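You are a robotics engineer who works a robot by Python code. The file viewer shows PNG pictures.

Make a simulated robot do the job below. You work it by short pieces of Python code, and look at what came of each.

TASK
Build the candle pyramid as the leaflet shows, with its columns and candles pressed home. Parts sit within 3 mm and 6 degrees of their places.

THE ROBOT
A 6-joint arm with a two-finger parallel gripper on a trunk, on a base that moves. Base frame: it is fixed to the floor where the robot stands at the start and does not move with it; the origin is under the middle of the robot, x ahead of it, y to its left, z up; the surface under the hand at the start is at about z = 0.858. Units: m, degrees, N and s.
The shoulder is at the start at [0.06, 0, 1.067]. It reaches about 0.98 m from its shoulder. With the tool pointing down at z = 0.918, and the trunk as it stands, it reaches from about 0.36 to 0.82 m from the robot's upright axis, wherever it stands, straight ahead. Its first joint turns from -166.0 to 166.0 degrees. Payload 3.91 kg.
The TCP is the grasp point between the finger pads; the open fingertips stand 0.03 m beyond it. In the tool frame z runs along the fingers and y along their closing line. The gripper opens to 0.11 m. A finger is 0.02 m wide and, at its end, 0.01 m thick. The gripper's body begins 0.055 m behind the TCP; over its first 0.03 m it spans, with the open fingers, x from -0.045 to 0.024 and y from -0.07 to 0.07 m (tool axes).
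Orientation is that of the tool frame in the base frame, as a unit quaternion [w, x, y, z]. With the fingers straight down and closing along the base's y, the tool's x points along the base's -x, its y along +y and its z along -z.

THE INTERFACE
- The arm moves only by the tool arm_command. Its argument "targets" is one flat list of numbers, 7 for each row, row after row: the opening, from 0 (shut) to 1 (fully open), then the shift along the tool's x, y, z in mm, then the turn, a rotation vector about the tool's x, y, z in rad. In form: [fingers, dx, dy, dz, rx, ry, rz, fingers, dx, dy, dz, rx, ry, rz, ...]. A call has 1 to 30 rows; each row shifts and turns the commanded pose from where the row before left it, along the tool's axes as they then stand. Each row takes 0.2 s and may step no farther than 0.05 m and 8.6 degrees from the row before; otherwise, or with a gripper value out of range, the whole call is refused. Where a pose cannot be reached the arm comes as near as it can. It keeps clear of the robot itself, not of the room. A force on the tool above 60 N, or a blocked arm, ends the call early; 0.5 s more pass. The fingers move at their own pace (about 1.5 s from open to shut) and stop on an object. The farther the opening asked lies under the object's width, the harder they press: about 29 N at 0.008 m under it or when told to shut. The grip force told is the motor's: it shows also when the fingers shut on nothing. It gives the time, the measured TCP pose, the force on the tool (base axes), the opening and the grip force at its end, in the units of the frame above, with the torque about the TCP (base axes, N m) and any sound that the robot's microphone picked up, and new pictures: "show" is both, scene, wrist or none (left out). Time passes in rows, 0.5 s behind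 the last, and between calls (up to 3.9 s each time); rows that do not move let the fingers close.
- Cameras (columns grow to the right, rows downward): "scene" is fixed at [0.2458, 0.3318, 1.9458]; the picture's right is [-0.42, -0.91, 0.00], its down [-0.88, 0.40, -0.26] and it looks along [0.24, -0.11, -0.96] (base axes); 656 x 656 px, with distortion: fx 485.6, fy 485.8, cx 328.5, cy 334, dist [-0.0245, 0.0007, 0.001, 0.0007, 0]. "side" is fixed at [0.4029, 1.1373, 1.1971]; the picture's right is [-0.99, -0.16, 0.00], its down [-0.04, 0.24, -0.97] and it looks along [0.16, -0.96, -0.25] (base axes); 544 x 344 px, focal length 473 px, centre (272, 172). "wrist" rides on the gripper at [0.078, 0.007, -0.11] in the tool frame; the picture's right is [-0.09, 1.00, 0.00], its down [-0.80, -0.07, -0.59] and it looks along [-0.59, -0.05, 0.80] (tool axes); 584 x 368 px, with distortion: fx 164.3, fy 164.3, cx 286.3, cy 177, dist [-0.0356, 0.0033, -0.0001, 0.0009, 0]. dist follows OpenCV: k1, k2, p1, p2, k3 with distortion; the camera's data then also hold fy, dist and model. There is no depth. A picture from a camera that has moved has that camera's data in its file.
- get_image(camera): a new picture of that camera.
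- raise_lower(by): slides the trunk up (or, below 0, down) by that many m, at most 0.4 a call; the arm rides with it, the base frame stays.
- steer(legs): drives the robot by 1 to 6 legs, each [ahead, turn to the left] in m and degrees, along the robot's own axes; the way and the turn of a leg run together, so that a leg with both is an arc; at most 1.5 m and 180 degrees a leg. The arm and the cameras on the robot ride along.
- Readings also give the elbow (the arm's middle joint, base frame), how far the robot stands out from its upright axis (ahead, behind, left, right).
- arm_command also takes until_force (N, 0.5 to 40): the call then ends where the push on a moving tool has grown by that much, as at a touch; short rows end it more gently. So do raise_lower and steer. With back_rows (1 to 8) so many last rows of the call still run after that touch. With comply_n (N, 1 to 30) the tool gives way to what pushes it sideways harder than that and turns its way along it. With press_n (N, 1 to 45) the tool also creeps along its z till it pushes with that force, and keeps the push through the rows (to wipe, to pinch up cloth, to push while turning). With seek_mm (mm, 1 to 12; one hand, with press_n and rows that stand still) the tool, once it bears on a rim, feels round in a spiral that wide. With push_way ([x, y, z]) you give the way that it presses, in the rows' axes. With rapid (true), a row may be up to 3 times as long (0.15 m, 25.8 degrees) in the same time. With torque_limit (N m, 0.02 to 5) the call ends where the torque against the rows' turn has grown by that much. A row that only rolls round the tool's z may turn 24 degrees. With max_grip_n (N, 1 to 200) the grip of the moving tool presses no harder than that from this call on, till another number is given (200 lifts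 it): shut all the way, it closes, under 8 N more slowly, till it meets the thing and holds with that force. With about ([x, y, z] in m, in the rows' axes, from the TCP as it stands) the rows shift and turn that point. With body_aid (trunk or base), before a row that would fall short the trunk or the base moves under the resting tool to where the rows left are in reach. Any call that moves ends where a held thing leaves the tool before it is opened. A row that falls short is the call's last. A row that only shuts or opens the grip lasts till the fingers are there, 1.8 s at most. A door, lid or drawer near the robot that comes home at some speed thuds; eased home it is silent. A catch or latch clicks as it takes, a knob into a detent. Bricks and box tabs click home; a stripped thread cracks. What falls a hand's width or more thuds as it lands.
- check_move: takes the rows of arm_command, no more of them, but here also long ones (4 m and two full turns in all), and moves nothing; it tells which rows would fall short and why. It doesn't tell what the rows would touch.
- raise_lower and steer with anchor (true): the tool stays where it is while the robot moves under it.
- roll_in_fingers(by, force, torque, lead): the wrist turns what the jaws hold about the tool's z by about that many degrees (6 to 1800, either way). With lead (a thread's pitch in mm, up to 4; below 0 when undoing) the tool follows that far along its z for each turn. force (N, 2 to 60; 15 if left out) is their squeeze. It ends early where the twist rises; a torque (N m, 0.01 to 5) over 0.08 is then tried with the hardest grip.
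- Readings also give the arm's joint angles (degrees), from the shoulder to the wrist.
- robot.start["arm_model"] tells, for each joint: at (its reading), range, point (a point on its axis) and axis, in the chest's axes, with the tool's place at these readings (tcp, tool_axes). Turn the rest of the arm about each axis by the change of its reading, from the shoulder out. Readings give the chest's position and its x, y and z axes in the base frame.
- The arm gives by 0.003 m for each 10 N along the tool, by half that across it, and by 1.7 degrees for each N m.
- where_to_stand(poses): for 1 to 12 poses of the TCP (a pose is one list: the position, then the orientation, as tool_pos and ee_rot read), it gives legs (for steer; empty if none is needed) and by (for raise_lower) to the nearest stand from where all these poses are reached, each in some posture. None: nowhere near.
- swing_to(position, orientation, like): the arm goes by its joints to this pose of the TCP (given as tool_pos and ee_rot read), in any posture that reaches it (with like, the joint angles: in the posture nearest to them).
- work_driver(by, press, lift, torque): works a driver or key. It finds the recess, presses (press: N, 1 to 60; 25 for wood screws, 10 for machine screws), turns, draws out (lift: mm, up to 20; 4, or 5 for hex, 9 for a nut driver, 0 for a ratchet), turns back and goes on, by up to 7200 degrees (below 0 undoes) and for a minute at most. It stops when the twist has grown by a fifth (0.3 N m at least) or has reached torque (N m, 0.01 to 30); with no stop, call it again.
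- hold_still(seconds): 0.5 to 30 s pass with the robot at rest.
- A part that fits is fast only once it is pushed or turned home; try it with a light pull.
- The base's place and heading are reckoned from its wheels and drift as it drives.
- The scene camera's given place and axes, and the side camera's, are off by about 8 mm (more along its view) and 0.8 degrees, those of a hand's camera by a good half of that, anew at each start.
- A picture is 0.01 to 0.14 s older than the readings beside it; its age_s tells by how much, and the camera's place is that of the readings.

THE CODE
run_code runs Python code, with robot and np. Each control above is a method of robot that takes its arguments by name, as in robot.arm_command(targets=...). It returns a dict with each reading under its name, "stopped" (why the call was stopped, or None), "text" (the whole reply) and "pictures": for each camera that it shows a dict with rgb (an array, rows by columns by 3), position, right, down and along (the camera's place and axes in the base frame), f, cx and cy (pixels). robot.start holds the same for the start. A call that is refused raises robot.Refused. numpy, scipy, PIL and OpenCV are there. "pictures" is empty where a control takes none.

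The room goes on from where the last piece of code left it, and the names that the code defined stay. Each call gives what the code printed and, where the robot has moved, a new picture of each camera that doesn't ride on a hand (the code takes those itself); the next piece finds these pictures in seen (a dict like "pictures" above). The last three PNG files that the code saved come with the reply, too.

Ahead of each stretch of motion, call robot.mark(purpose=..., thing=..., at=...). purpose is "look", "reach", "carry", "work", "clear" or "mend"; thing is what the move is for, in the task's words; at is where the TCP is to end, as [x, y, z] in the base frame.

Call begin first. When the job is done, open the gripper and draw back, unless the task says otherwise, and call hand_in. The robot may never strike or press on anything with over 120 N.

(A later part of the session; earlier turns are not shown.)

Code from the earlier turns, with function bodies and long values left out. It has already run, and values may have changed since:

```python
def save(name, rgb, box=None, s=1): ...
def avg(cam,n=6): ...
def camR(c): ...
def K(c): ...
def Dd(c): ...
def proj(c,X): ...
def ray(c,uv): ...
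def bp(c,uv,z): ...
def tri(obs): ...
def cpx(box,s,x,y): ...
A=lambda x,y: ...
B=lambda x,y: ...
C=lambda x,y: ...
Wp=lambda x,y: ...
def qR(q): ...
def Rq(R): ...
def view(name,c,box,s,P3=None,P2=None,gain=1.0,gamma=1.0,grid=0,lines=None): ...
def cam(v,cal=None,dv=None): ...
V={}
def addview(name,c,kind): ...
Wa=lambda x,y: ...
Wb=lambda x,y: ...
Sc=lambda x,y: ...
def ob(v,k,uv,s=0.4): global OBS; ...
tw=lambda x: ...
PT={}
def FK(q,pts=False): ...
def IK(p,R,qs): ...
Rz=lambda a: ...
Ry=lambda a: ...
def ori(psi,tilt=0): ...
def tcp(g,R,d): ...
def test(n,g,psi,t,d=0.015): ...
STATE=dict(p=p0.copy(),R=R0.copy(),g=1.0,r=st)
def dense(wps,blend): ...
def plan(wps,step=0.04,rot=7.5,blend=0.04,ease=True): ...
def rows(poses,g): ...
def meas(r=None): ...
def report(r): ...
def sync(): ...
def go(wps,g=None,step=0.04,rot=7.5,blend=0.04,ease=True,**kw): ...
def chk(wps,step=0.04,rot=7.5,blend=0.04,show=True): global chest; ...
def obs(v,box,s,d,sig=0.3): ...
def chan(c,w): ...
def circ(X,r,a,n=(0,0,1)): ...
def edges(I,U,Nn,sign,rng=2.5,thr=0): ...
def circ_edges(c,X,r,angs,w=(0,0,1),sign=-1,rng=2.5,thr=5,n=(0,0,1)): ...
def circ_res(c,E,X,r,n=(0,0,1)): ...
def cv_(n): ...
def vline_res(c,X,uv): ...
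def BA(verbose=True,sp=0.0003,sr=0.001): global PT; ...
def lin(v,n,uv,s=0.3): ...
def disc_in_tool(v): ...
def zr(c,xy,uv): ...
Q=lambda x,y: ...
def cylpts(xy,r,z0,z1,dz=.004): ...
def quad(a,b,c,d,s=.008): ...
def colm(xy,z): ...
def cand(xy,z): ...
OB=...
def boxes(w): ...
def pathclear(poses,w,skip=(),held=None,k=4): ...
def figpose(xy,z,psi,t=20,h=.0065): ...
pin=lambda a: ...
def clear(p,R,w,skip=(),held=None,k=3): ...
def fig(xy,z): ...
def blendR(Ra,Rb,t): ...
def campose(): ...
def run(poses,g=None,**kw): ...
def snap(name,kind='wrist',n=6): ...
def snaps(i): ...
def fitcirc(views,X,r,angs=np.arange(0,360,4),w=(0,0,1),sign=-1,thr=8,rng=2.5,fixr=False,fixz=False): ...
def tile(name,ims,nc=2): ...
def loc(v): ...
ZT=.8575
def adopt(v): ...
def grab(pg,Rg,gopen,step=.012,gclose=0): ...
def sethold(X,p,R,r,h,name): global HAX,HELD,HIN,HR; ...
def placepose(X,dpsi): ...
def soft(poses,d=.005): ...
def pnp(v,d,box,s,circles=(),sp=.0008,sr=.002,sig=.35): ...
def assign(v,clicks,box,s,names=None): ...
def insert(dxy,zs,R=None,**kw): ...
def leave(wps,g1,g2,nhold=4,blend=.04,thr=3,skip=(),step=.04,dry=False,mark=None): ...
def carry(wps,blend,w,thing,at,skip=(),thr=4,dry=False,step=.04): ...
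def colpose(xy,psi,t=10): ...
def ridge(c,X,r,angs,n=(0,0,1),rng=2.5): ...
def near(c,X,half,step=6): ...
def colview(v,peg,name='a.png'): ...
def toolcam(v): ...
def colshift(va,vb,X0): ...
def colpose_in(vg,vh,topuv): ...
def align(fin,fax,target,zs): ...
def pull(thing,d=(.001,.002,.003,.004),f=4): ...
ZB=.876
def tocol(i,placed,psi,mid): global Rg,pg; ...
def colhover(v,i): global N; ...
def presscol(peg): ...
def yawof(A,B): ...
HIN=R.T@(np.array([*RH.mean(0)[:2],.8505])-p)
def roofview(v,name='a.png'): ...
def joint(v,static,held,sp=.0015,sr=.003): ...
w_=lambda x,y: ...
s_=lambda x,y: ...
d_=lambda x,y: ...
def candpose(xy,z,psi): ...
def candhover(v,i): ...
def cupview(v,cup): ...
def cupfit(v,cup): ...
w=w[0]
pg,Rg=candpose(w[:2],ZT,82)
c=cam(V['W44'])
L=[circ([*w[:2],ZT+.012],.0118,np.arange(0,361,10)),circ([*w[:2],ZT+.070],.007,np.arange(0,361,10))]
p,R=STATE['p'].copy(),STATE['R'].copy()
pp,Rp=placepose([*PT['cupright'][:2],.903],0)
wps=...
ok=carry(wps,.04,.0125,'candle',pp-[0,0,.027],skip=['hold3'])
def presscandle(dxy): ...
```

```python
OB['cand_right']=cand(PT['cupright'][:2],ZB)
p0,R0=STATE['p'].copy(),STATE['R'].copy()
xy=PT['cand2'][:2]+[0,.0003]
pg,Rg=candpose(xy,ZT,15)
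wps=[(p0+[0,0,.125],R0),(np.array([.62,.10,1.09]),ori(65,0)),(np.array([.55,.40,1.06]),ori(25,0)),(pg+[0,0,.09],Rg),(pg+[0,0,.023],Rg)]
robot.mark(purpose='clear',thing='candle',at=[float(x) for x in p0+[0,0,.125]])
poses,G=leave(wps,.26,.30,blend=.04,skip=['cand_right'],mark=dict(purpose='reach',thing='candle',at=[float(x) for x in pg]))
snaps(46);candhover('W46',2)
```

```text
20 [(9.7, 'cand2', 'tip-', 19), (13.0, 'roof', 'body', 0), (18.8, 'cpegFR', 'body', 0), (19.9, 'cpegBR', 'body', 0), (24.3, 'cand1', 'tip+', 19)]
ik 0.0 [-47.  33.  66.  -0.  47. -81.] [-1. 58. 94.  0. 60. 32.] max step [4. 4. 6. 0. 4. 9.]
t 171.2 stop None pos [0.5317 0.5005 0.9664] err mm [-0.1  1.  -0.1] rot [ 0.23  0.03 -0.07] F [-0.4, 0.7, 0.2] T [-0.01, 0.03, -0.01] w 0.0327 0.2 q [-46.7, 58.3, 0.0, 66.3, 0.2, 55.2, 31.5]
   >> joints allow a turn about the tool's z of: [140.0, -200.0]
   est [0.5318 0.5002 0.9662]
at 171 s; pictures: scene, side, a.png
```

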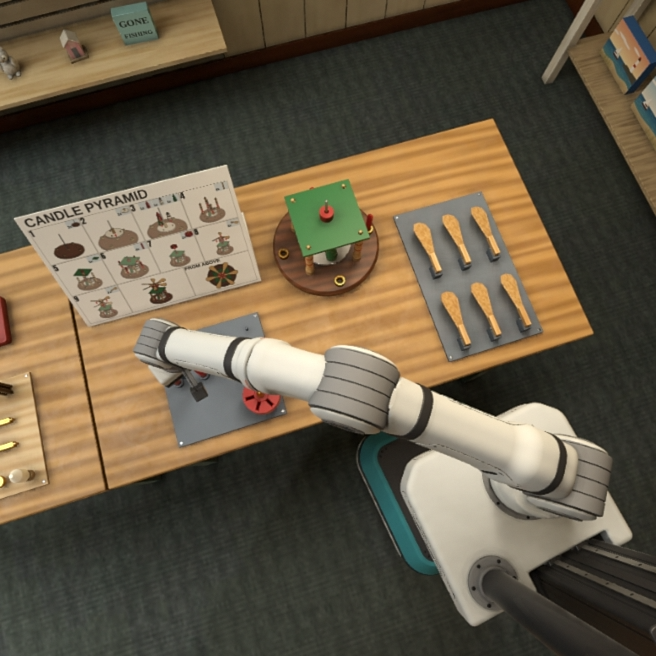

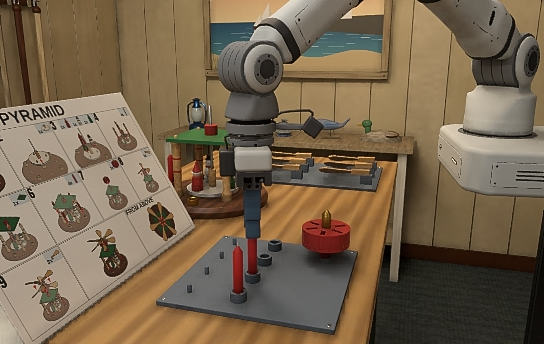

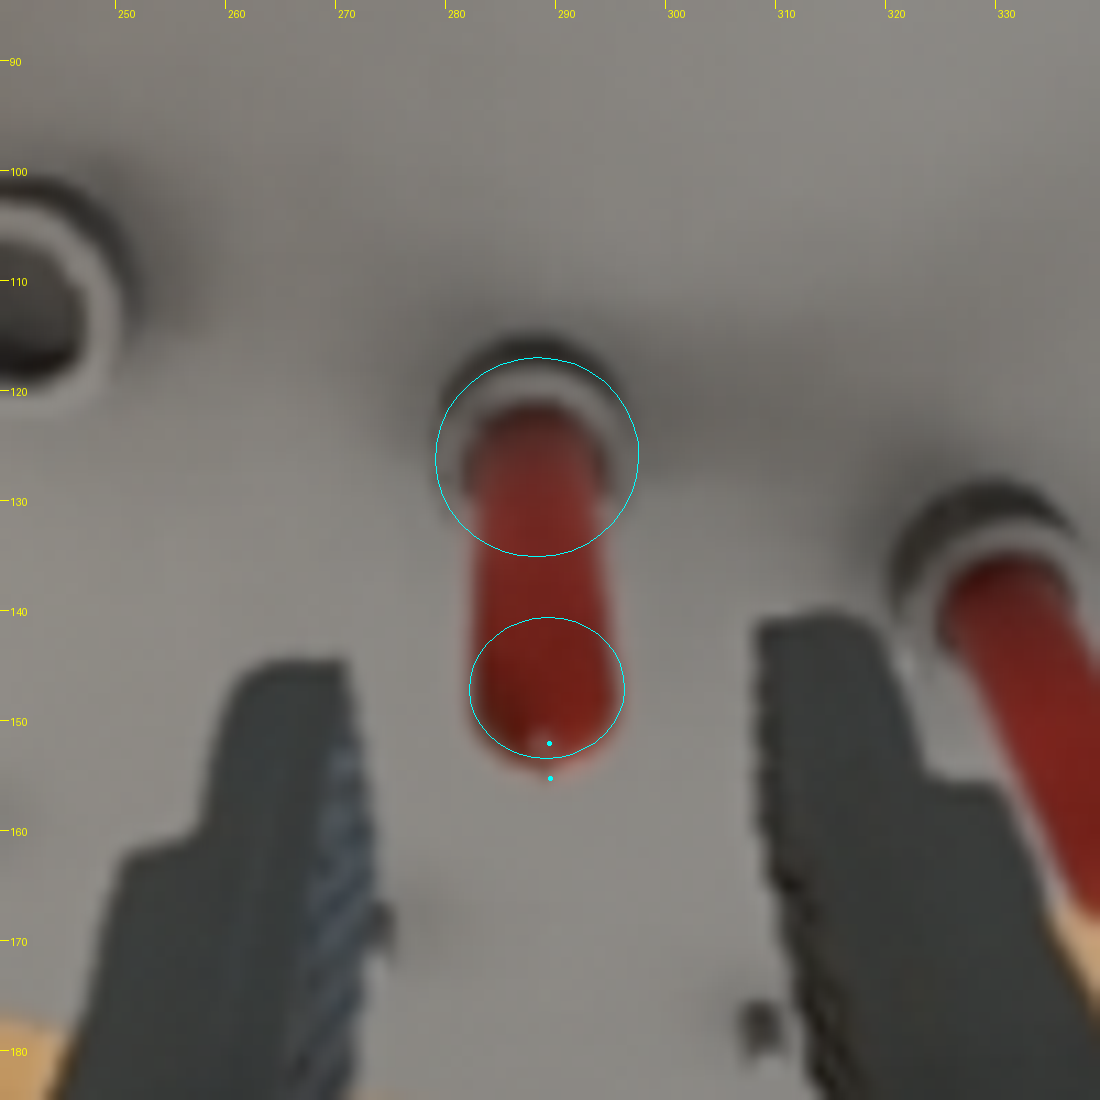

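```python
c=cam(V['W46']);w=bp(c,cpx((240,85,340,185),11,544,779),.9435)[0];print(w,V['W46']['p'])
adopt('W46')
pg,Rg=candpose(w[:2],ZT,15)
r=grab(pg,Rg,.30)
snaps(47)
assert .0115<r['grip_width']<.0135
p,R=STATE['p'].copy(),STATE['R'].copy()
sethold([*w[:2],ZT],p,R,.0065,.08,'cand2')
pp,Rp=placepose([*PT['cupfront'][:2],.903],-22.6)
wps=[(p+[0,0,.085],R),(np.array([.555,.33,1.04]),ori(5,0)),(np.array([pp[0]-.012,pp[1]+.002,1.045]),Rp),(pp+[0,0,.015],Rp),(pp,Rp)]
ok=carry(wps,.03,.0125,'candle',pp-[0,0,.027],skip=['hold2'])
if ok:
    snaps(48);cupview('W48','cupfront');res=cupfit('W48','cupfront')
```

```text
[0.532  0.4986 0.9435] [0.5318 0.5002 0.9662]
t 173.1 stop None pos [0.531  0.4984 0.9439] err mm [-1.  -0.2  0.4] rot [ 0.13 -0.1   0.06] F [-0.6, 1.3, 1.0] T [0.04, 0.04, 0.01] w 0.0126 29.1 q [-46.6, 60.1, 0.0, 66.6, 0.0, 53.1, 31.5]
   >> joints allow a turn about the tool's z of: [140.0, -200.0]
   est [0.5319 0.4986 0.9436]
in hand [-0.0001 -0.      0.0861]
16 [(14.0, 'cupfront', 'held', 15), (21.5, 'roof', 'fing+', 15), (31.0, 'cand1', 'fing+', 0), (34.4, 'cpegFL', 'body', 15), (34.5, 'cpegFR', 'body', 15), (40.3, 'hold3', 'held', 0)]
ik 0.0 [-47.  34.  66.  -0.  40.  21.] [-13.  60. 101.   0.  59.  32.] max step [4. 4. 6. 0. 3. 2.]
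t 176.8 stop None pos [0.5963 0.1272 0.9893] err mm [-1.4 -0.   0.2] rot [ 0.07 -0.2   0.11] F [-0.6, 0.1, -0.4] T [-0.02, 0.0, 0.03] w 0.0126 28.9 q [-13.4, 39.9, 0.0, 100.4, 0.0, 39.4, 20.9]
   >> joints allow a turn about the tool's z of: [150.0, -190.0]
   est [0.5974 0.1273 0.9893]
cup [0.5978 0.1273 0.8888] inner [0.5992 0.1258 0.8868] 0.008 [(39, 0.07)] outer [0.5991 0.1256 0.8888] 0.0116 [(20, 0.03)]
candle [0.5976 0.1274 0.9032] seen [0.5985 0.1273 0.9032] [(17, 0.01)]
at 177 s; pictures: scene, side, a.png
```

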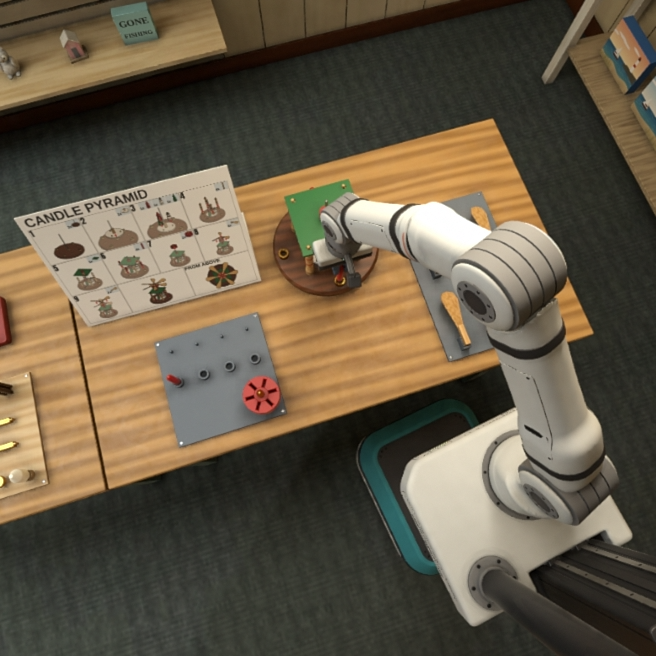

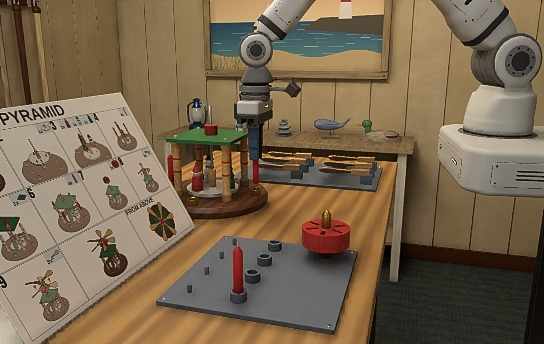

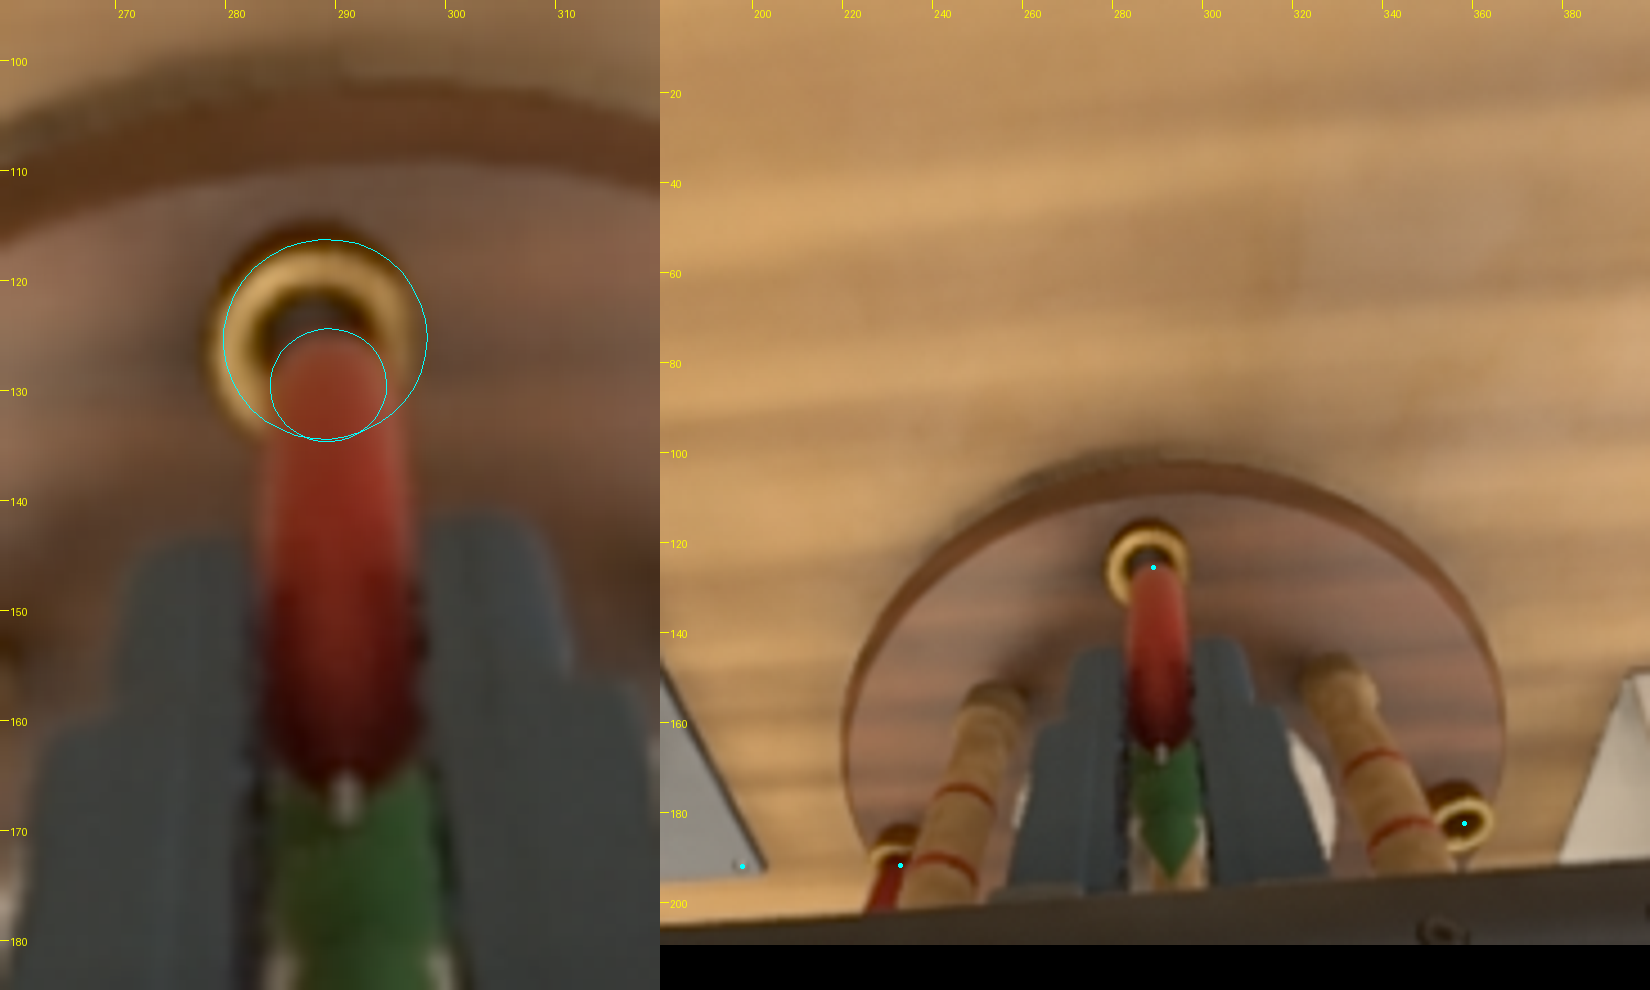

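```python
r,r2=presscandle([.0008,-.0016])
```

```text
t 179.5 stop stopped in row 10: the force on the tool changed by as much as was asked; the commanded pose now lies on the row's line, as far along as the tool got pos [0.5977 0.1261 0.9618] err mm [-0.5  0.4  5.7] rot [-0.06 -0.25  0.08] F [-0.9, -0.2, 1.2] T [-0.06, -0.02, -0.03] w 0.0126 28.6 q [-13.2, 42.8, 0.0, 100.4, -0.1, 36.6, 20.9]
   >> joints allow a turn about the tool's z of: [150.0, -190.0] | heard: snap | stopped in row 10: the force on the tool changed by as much as was asked; the commanded pose now lies on the row's line, as far along as the tool got
   est [0.5979 0.1266 0.962 ]
   went down 27.3 mm, xy [ 0.5 -0.8]
bottom z 0.8758950937075707
t 180.6 stop stopped in row 3: the force on the tool changed by as much as was asked; the commanded pose now lies on the row's line, as far along as the tool got pos [0.5978 0.1261 0.9618] err mm [ -0.1  -0.5 -12.2] rot [-0.02 -0.01  0.01] F [-0.9, 0.5, 0.0] T [-0.04, -0.01, 0.02] w 0.0126 29.3 q [-13.2, 42.8, 0.0, 100.4, -0.1, 36.6, 20.8]
   >> joints allow a turn about the tool's z of: [150.0, -190.0] | stopped in row 3: the force on the tool changed by as much as was asked; the commanded pose now lies on the row's line, as far along as the tool got
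   est [0.598  0.1266 0.962 ]
   rose 0.0 mm
at 181 s; pictures: scene, side
```

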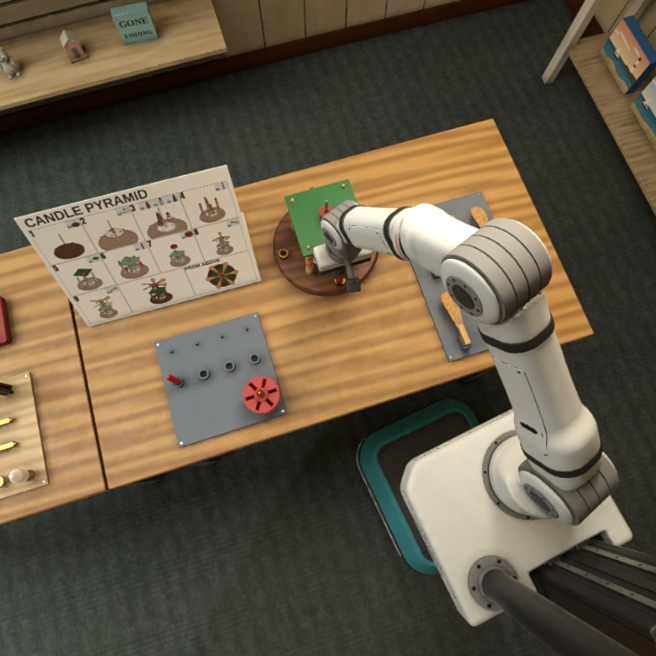

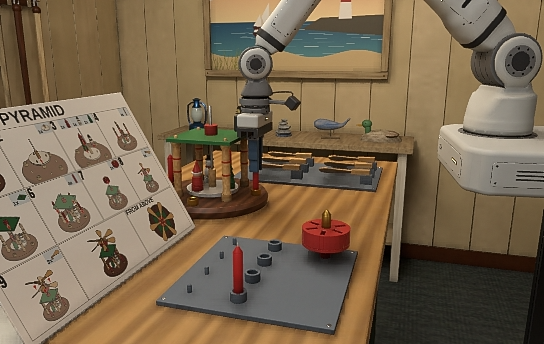

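```python
OB['cand_front']=cand(PT['cupfront'][:2],ZB)
p0,R0=STATE['p'].copy(),STATE['R'].copy()
xy=PT['cand1'][:2]+[0,-.0003]
pg,Rg=candpose(xy,ZT,-62)
wps=[(p0+[-.002,0,.075],R0),(np.array([.565,.25,1.05]),ori(-22,0)),(pg+[0,-.01,.09],Rg),(pg+[0,0,.045],Rg),(pg+[0,0,.023],Rg)]
robot.mark(purpose='clear',thing='candle',at=[float(x) for x in p0+[0,0,.075]])
poses,G=leave(wps,.26,.30,blend=.03,skip=['cand_front'],mark=dict(purpose='reach',thing='candle',at=[float(x) for x in pg]))
snaps(49);candhover('W49',1)
```

```text
17 [(9.9, 'cand1', 'tip+', 16), (11.9, 'roof', 'body', 0), (18.2, 'cpegFR', 'body', 0), (18.3, 'cpegFL', 'body', 0), (43.0, 'cupfront', 'tip+', 0)]
ik 0.0 [-49.  35.  47.  -0.  37.  21.] [-13.  67. 100.   0.  68. 111.] max step [4. 5. 9. 0. 4. 9.]
t 184.9 stop None pos [0.539  0.5589 0.9657] err mm [-0.6  0.7 -0.8] rot [-0.06 -0.1  -0.01] F [-0.4, -1.4, 0.1] T [0.01, -0.01, 0.03] w 0.0336 0.1 q [-49.4, 67.6, 0.0, 47.0, -0.1, 65.5, 111.4]
   >> joints allow a turn about the tool's z of: [60.0, -280.0]
   est [0.5396 0.5584 0.9661]
at 185 s; pictures: scene, side, a.png
```

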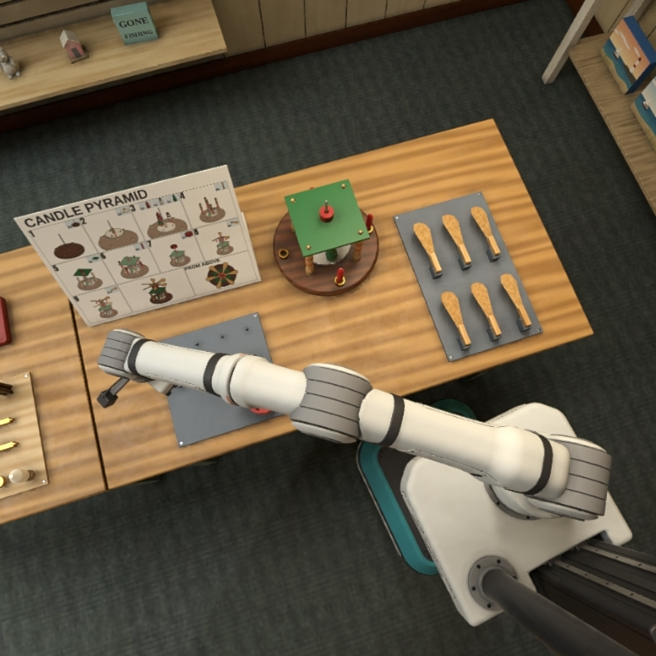

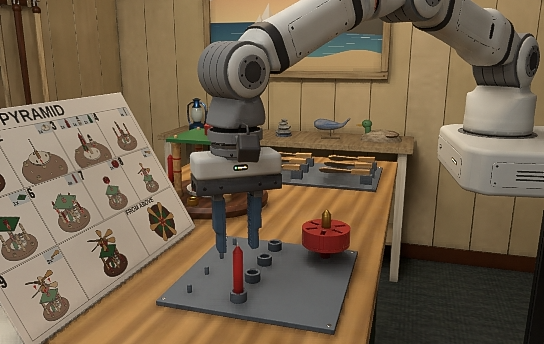

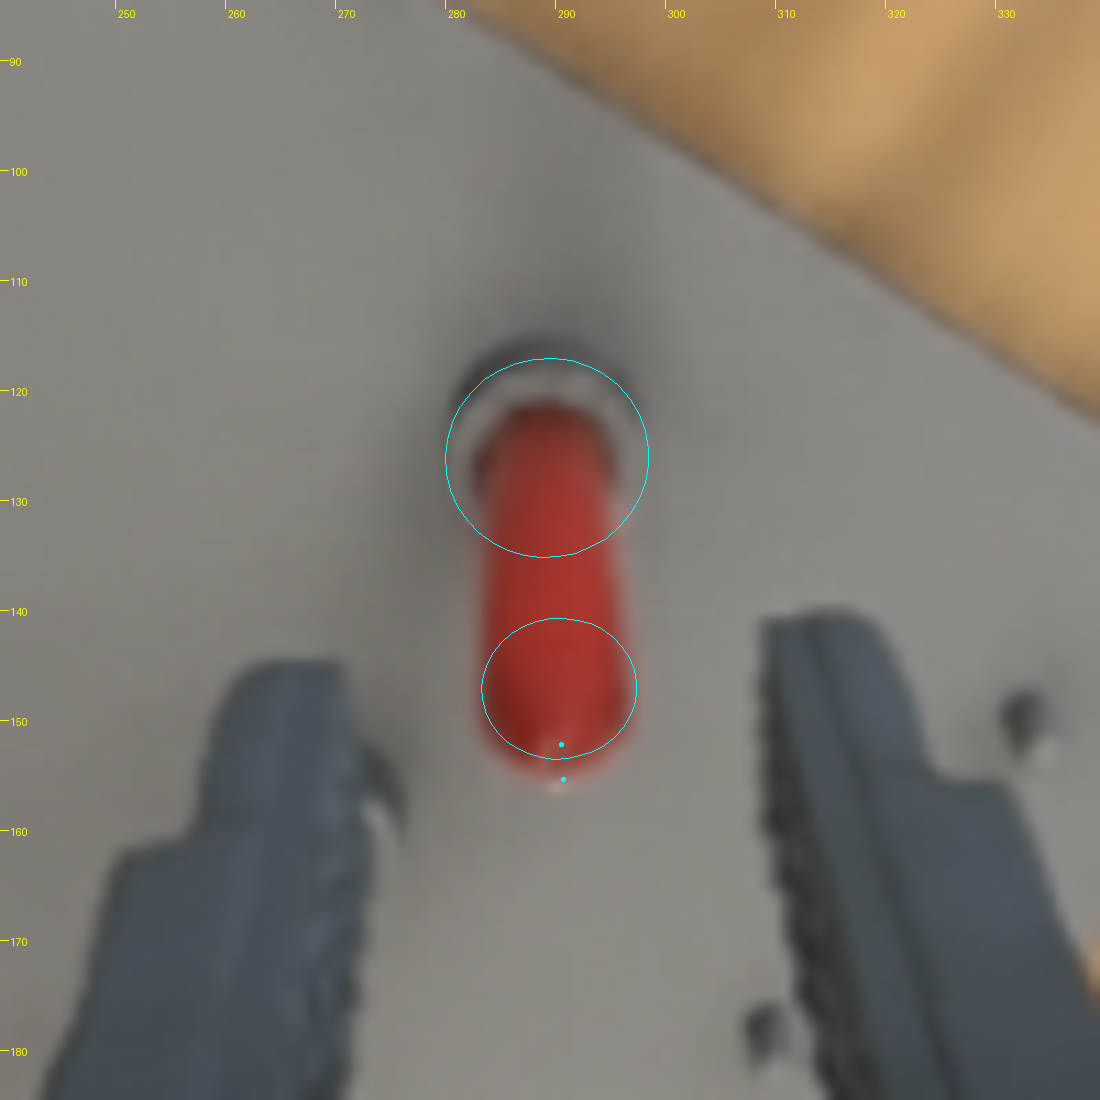

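```python
c=cam(V['W49']);w=bp(c,cpx((240,85,340,185),11,556,785),.9435)[0];print(w,V['W49']['p'])
adopt('W49')
pg,Rg=candpose(w[:2],ZT,-62)
r=grab(pg,Rg,.30)
snaps(50)
assert .0115<r['grip_width']<.0135
p,R=STATE['p'].copy(),STATE['R'].copy()
sethold([*w[:2],ZT],p,R,.0065,.08,'cand1')
pp,Rp=placepose([*PT['cupleft'][:2],.903],-35.6)
wps=[(p+[0,0,.075],R),(np.array([.61,.36,1.04]),ori(-85,0)),(np.array([pp[0]-.006,pp[1]+.008,1.045]),Rp),(pp+[0,0,.015],Rp),(pp,Rp)]
ok=carry(wps,.03,.0125,'candle',pp-[0,0,.027],skip=['hold1'])
if ok:
    snaps(51);cupview('W51','cupleft');res=cupfit('W51','cupleft')
```

```text
[0.5392 0.5577 0.9435] [0.5396 0.5584 0.9661]
t 186.7 stop None pos [0.5393 0.5579 0.9429] err mm [ 0.1  0.2 -0.6] rot [-0.06 -0.1  -0.01] F [-0.1, 0.9, -0.2] T [-0.01, 0.02, 0.0] w 0.0125 29.2 q [-49.3, 69.3, 0.0, 46.9, -0.1, 63.8, 111.4]
   >> joints allow a turn about the tool's z of: [60.0, -280.0]
   est [0.5396 0.5578 0.9433]
in hand [ 0.0002 -0.0004  0.0858]
15 [(14.0, 'cupleft', 'held', 14), (21.3, 'roof', 'fing+', 14), (33.8, 'cpegBL', 'body', 14), (33.9, 'cpegFL', 'body', 14), (39.1, 'hold2', 'held', 0), (41.5, 'leaf', 'body', 14)]
ik 0.0 [-49.  49.  47.  -0.  58. 111.] [-18.  69.  73.   0.  68. 118.] max step [3. 4. 7. 0. 3. 1.]
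t 190.2 stop None pos [0.714  0.2164 0.9897] err mm [-2.6 -2.1  0.9] rot [ 0.01 -0.    0.04] F [-0.2, 0.3, -0.1] T [0.01, 0.02, -0.01] w 0.0125 29.2 q [-18.4, 56.8, 0.0, 65.4, -0.1, 57.6, 116.0]
   >> joints allow a turn about the tool's z of: [50.0, -280.0]
   est [0.7154 0.2178 0.9891]
cup [0.7167 0.2186 0.8889] inner [0.7177 0.2175 0.8869] 0.0074 [(36, 0.09)] outer [0.7174 0.219  0.8889] 0.0116 [(20, 0.14)]
candle [0.7155 0.2179 0.9033] seen [0.7153 0.2177 0.9033] [(17, 0.03)]
at 190 s; pictures: scene, side, a.png
```

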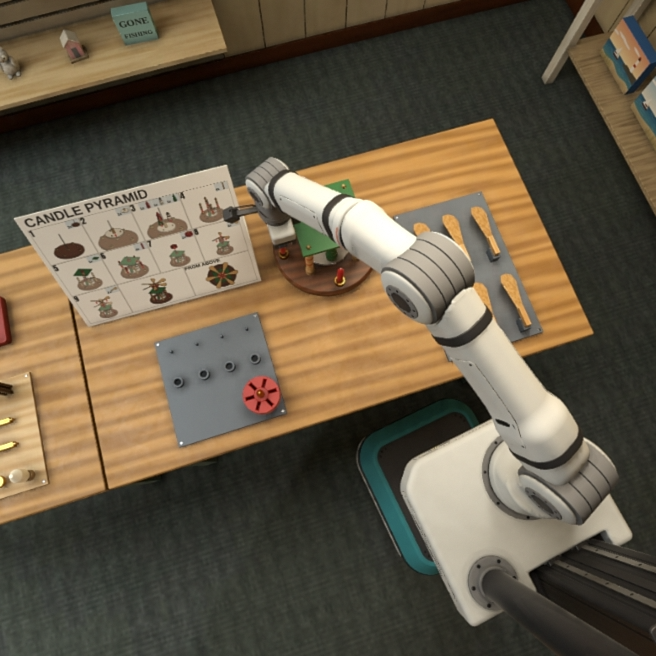

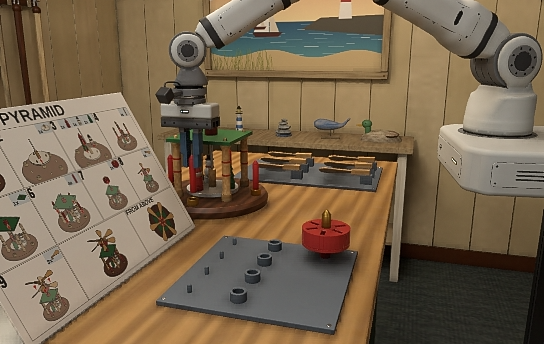

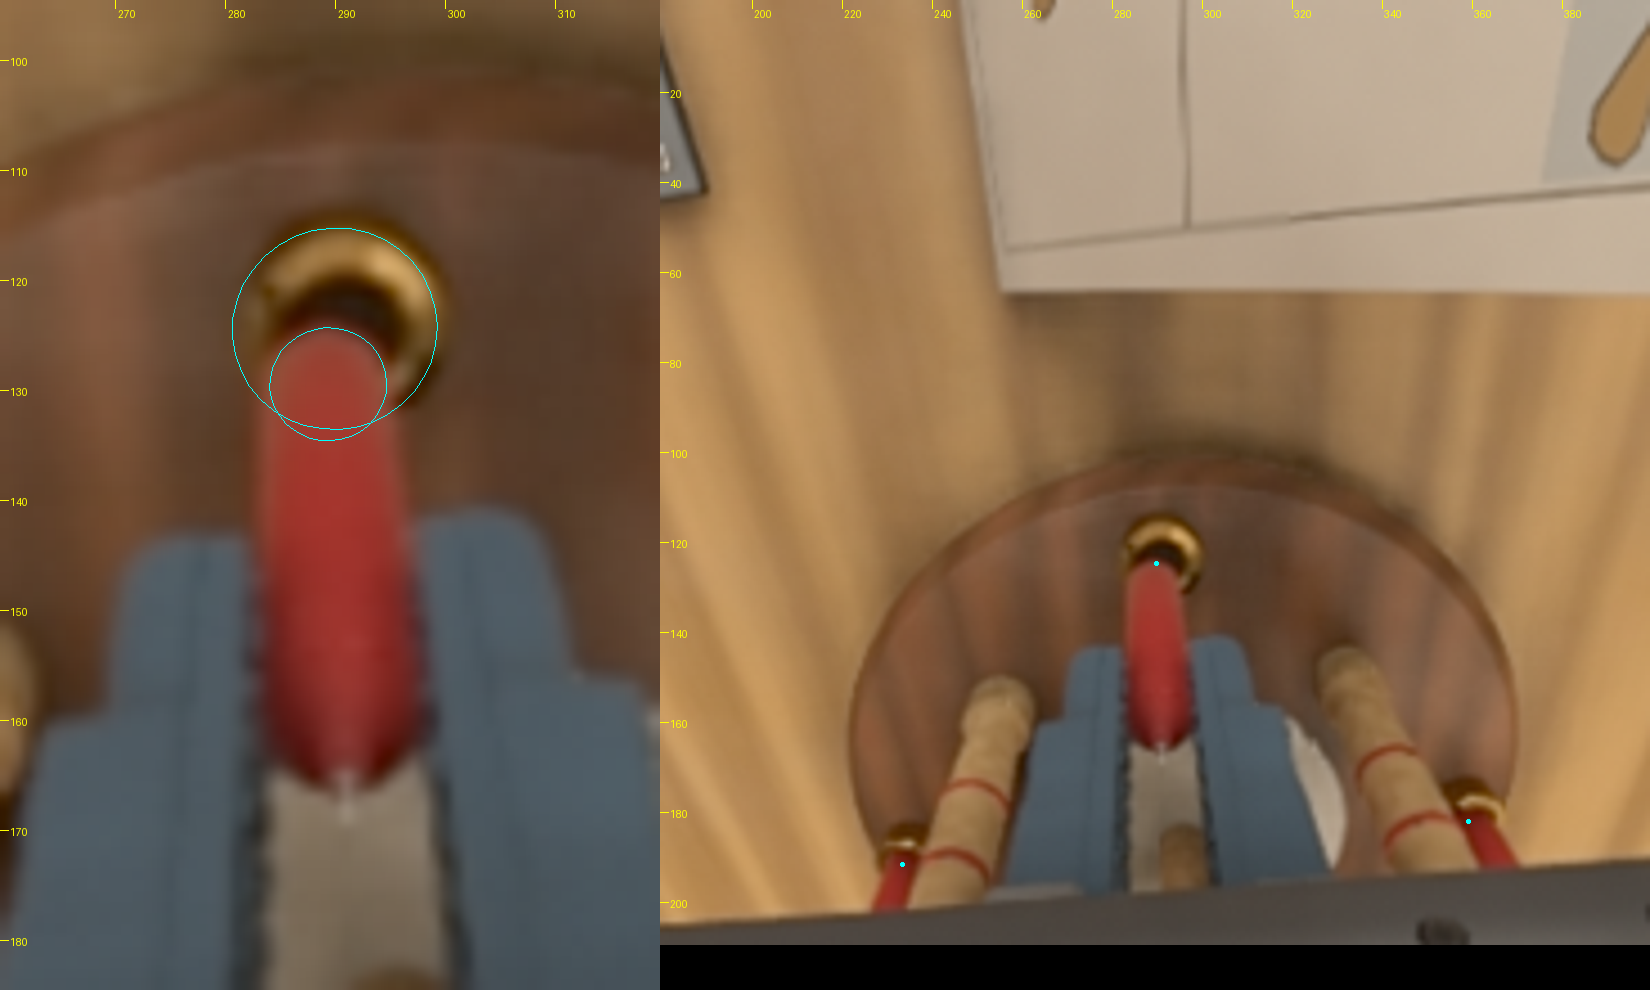

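```python
r,r2=presscandle([.0021,.0002])
```

```text
t 193.0 stop stopped in row 10: the force on the tool changed by as much as was asked; the commanded pose now lies on the row's line, as far along as the tool got pos [0.7166 0.2164 0.9617] err mm [-0.9 -1.6  5.9] rot [0.02 0.02 0.04] F [-0.1, -0.8, 1.1] T [0.01, 0.02, -0.01] w 0.0125 29.4 q [-18.3, 59.5, 0.0, 64.7, -0.1, 55.7, 115.9]
   >> joints allow a turn about the tool's z of: [50.0, -280.0] | heard: snap | stopped in row 10: the force on the tool changed by as much as was asked; the commanded pose now lies on the row's line, as far along as the tool got
   est [0.7161 0.2165 0.9613]
   went down 27.8 mm, xy [ 0.7 -1.3]
bottom z 0.8755136426519515
t 194.3 stop stopped in row 4: the force on the tool changed by as much as was asked; the commanded pose now lies on the row's line, as far along as the tool got pos [0.7178 0.2176 0.9629] err mm [  1.7   1.1 -10.4] rot [ 0.02  0.08 -0.05] F [-0.3, -1.0, 0.5] T [-0.06, 0.01, -0.03] w 0.0125 29.0 q [-18.3, 59.4, 0.0, 64.6, -0.1, 55.9, 115.9]
   >> joints allow a turn about the tool's z of: [50.0, -280.0] | heard: pop | stopped in row 4: the force on the tool changed by as much as was asked; the commanded pose now lies on the row's line, as far along as the tool got
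   est [0.7167 0.2173 0.9631]
   rose 1.8 mm
at 194 s; pictures: scene, side
```

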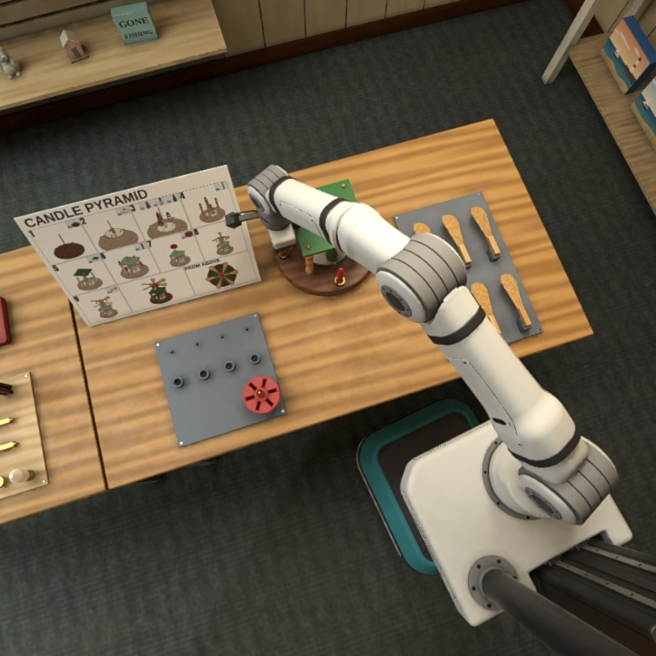

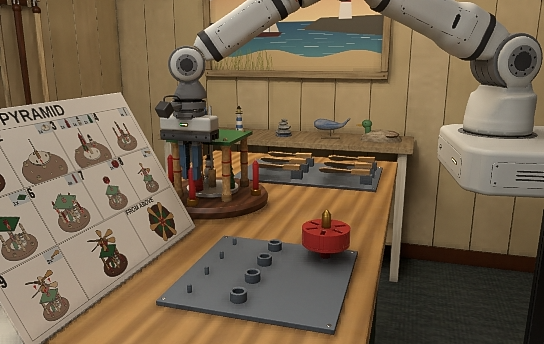

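```python
p,R=STATE['p'].copy(),STATE['R'].copy()
robot.mark(purpose='mend',thing='candle',at=[float(p[0]),float(p[1]),float(p[2]+.018)])
r=run([(p+[0,0,z],R) for z in (.004,.010,.015,.018)],0)
print(r['text'])
snaps(52);cupview('W52','cupleft');res=cupfit('W52','cupleft')
```

```text
t 195.4 stop None pos [0.7175 0.2162 0.9807] err mm [ 0.8 -1.1 -0.4] rot [-0.    0.08 -0.02] F [-0.9, -0.3, 0.0] T [-0.02, 0.04, 0.0] w 0.0125 29.0 q [-18.2, 58.0, 0.0, 64.5, -0.1, 57.4, 115.8]
   >> joints allow a turn about the tool's z of: [50.0, -280.0]
   est [0.717  0.2168 0.9809]
time_s: 195.4
tool_pos: [0.7175, 0.2162, 0.9807]
ee_rot: [0.0, 0.752, 0.659, 0.0]
wrist_force: [-0.9, -0.3, 0.0]
ft_torque: [-0.02, 0.04, 0.0]
grip_width: 0.0125
gripper_force: 29.0
joint angles: [-18.2, 58.0, 0.0, 64.5, -0.1, 57.4, 115.8]
elbow: [0.402, 0.113, 1.3518]
joints allow a turn about the tool's z of: [50.0, -280.0]
trunk travel left (down, up): [-0.598, 0.012]
robot x, y, heading: [0.0025, 0.0007, -0.2]
stands out: [0.776, 0.26, 0.318, 0.263]
chest position: [0.0013, -0.0003, 1.1729]
chest axes: [[1.0, 0.0, -0.0002], [0.0, 1.0, 0.0], [0.0002, 0.0, 1.0]]
cup [0.7167 0.2186 0.8889] inner [0.7158 0.2162 0.8869] 0.0089 [(34, 0.13)] outer [0.7154 0.2185 0.8889] 0.0117 [(20, 0.11)]
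candle [0.7171 0.217  0.8951] seen [0.7166 0.2165 0.8951] [(17, 0.0)]
at 195 s; pictures: scene, side, a.png
```

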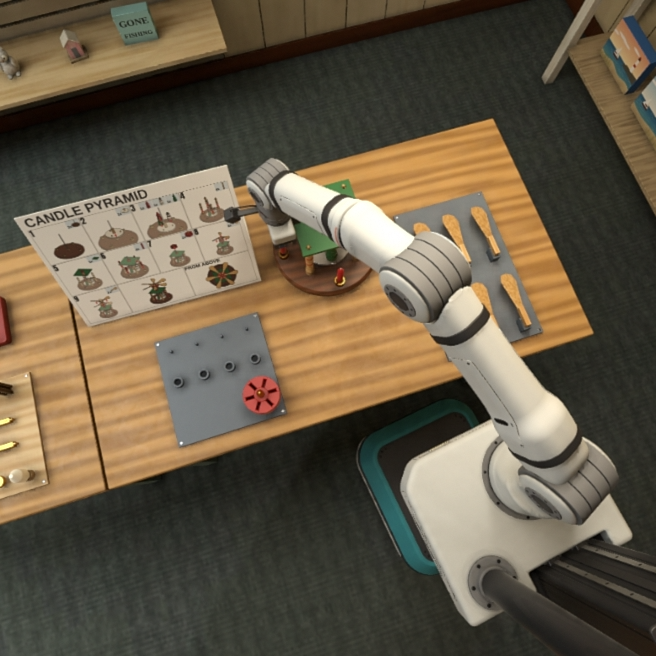

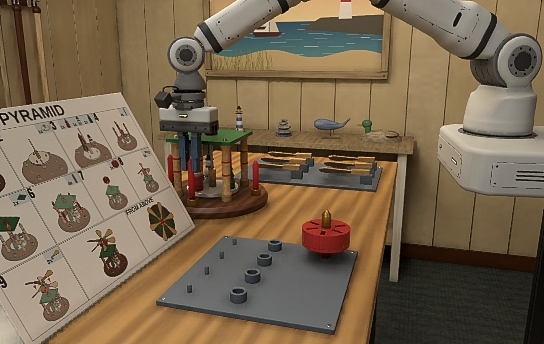

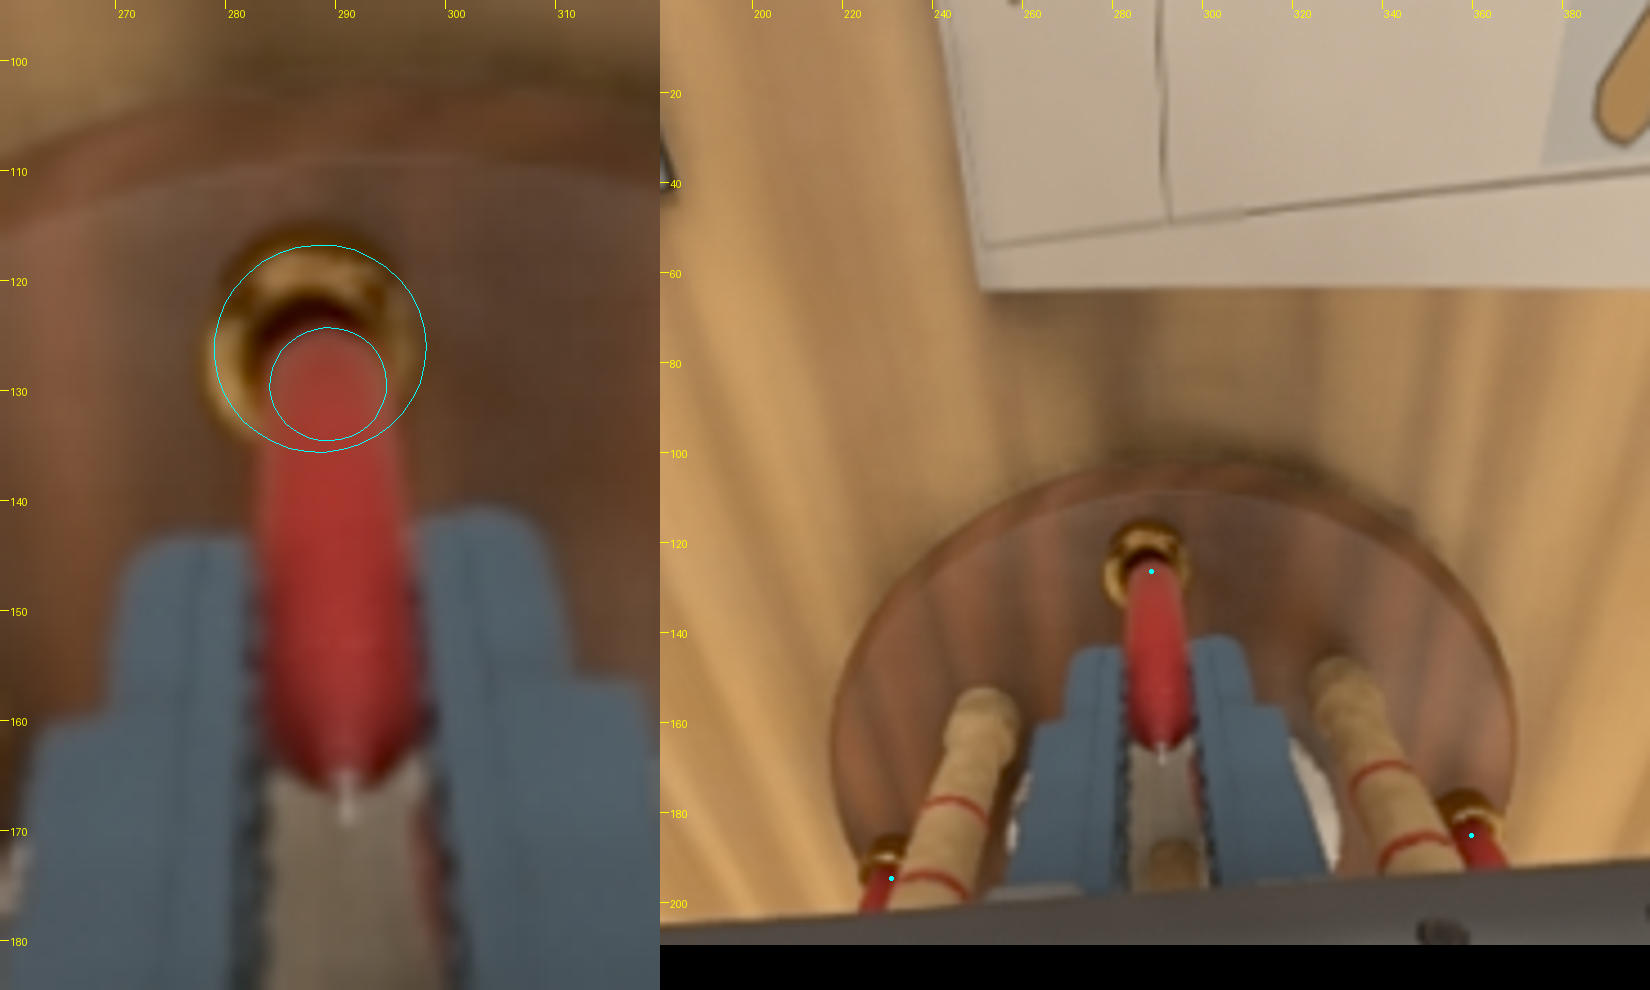

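```python
p=STATE['p'];d0=p[2]-(ZB+HIN[2])
robot.mark(purpose='work',thing='candle',at=[float(p[0]-.001),float(p[1]+.0008),float(ZB+HIN[2])])
r=insert([-.0010,.0008],[.003]+list(np.linspace(.006,d0+.009,9)),until_force=13,comply_n=3)
print('bottom z',STATE['p'][2]-HIN[2])
if 'snap' in r['text']:
    r2=pull('candle',d=np.arange(1,11)*.0008,f=3)
```

```text
t 198.0 stop stopped in row 10: the force on the tool changed by as much as was asked; the commanded pose now lies on the row's line, as far along as the tool got pos [0.7171 0.2178 0.9618] err mm [1.1 0.2 9. ] rot [-0.07  0.17 -0.02] F [-1.9, -0.9, 2.8] T [-0.04, 0.08, 0.02] w 0.0125 29.1 q [-18.3, 59.7, 0.0, 64.3, -0.1, 56.1, 115.9]
   >> joints allow a turn about the tool's z of: [50.0, -280.0] | heard: snap | stopped in row 10: the force on the tool changed by as much as was asked; the commanded pose now lies on the row's line, as far along as the tool got
   est [0.7168 0.2176 0.9619]
   went down 19.0 mm, xy [-0.2  0.8]
bottom z 0.8760945829365504
t 199.3 stop stopped in row 4: the force on the tool changed by as much as was asked; the commanded pose now lies on the row's line, as far along as the tool got pos [0.717  0.2178 0.9618] err mm [ 0.2  0.2 -8.1] rot [-0.02  0.04 -0.05] F [-0.6, -0.7, 1.0] T [-0.05, 0.03, 0.02] w 0.0125 29.1 q [-18.3, 59.5, 0.0, 64.6, -0.1, 55.9, 115.9]
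   >> joints allow a turn about the tool's z of: [50.0, -280.0] | stopped in row 4: the force on the tool changed by as much as was asked; the commanded pose now lies on the row's line, as far along as the tool got
   est [0.7167 0.2176 0.9618]
   rose -0.0 mm
at 199 s; pictures: scene, side
```

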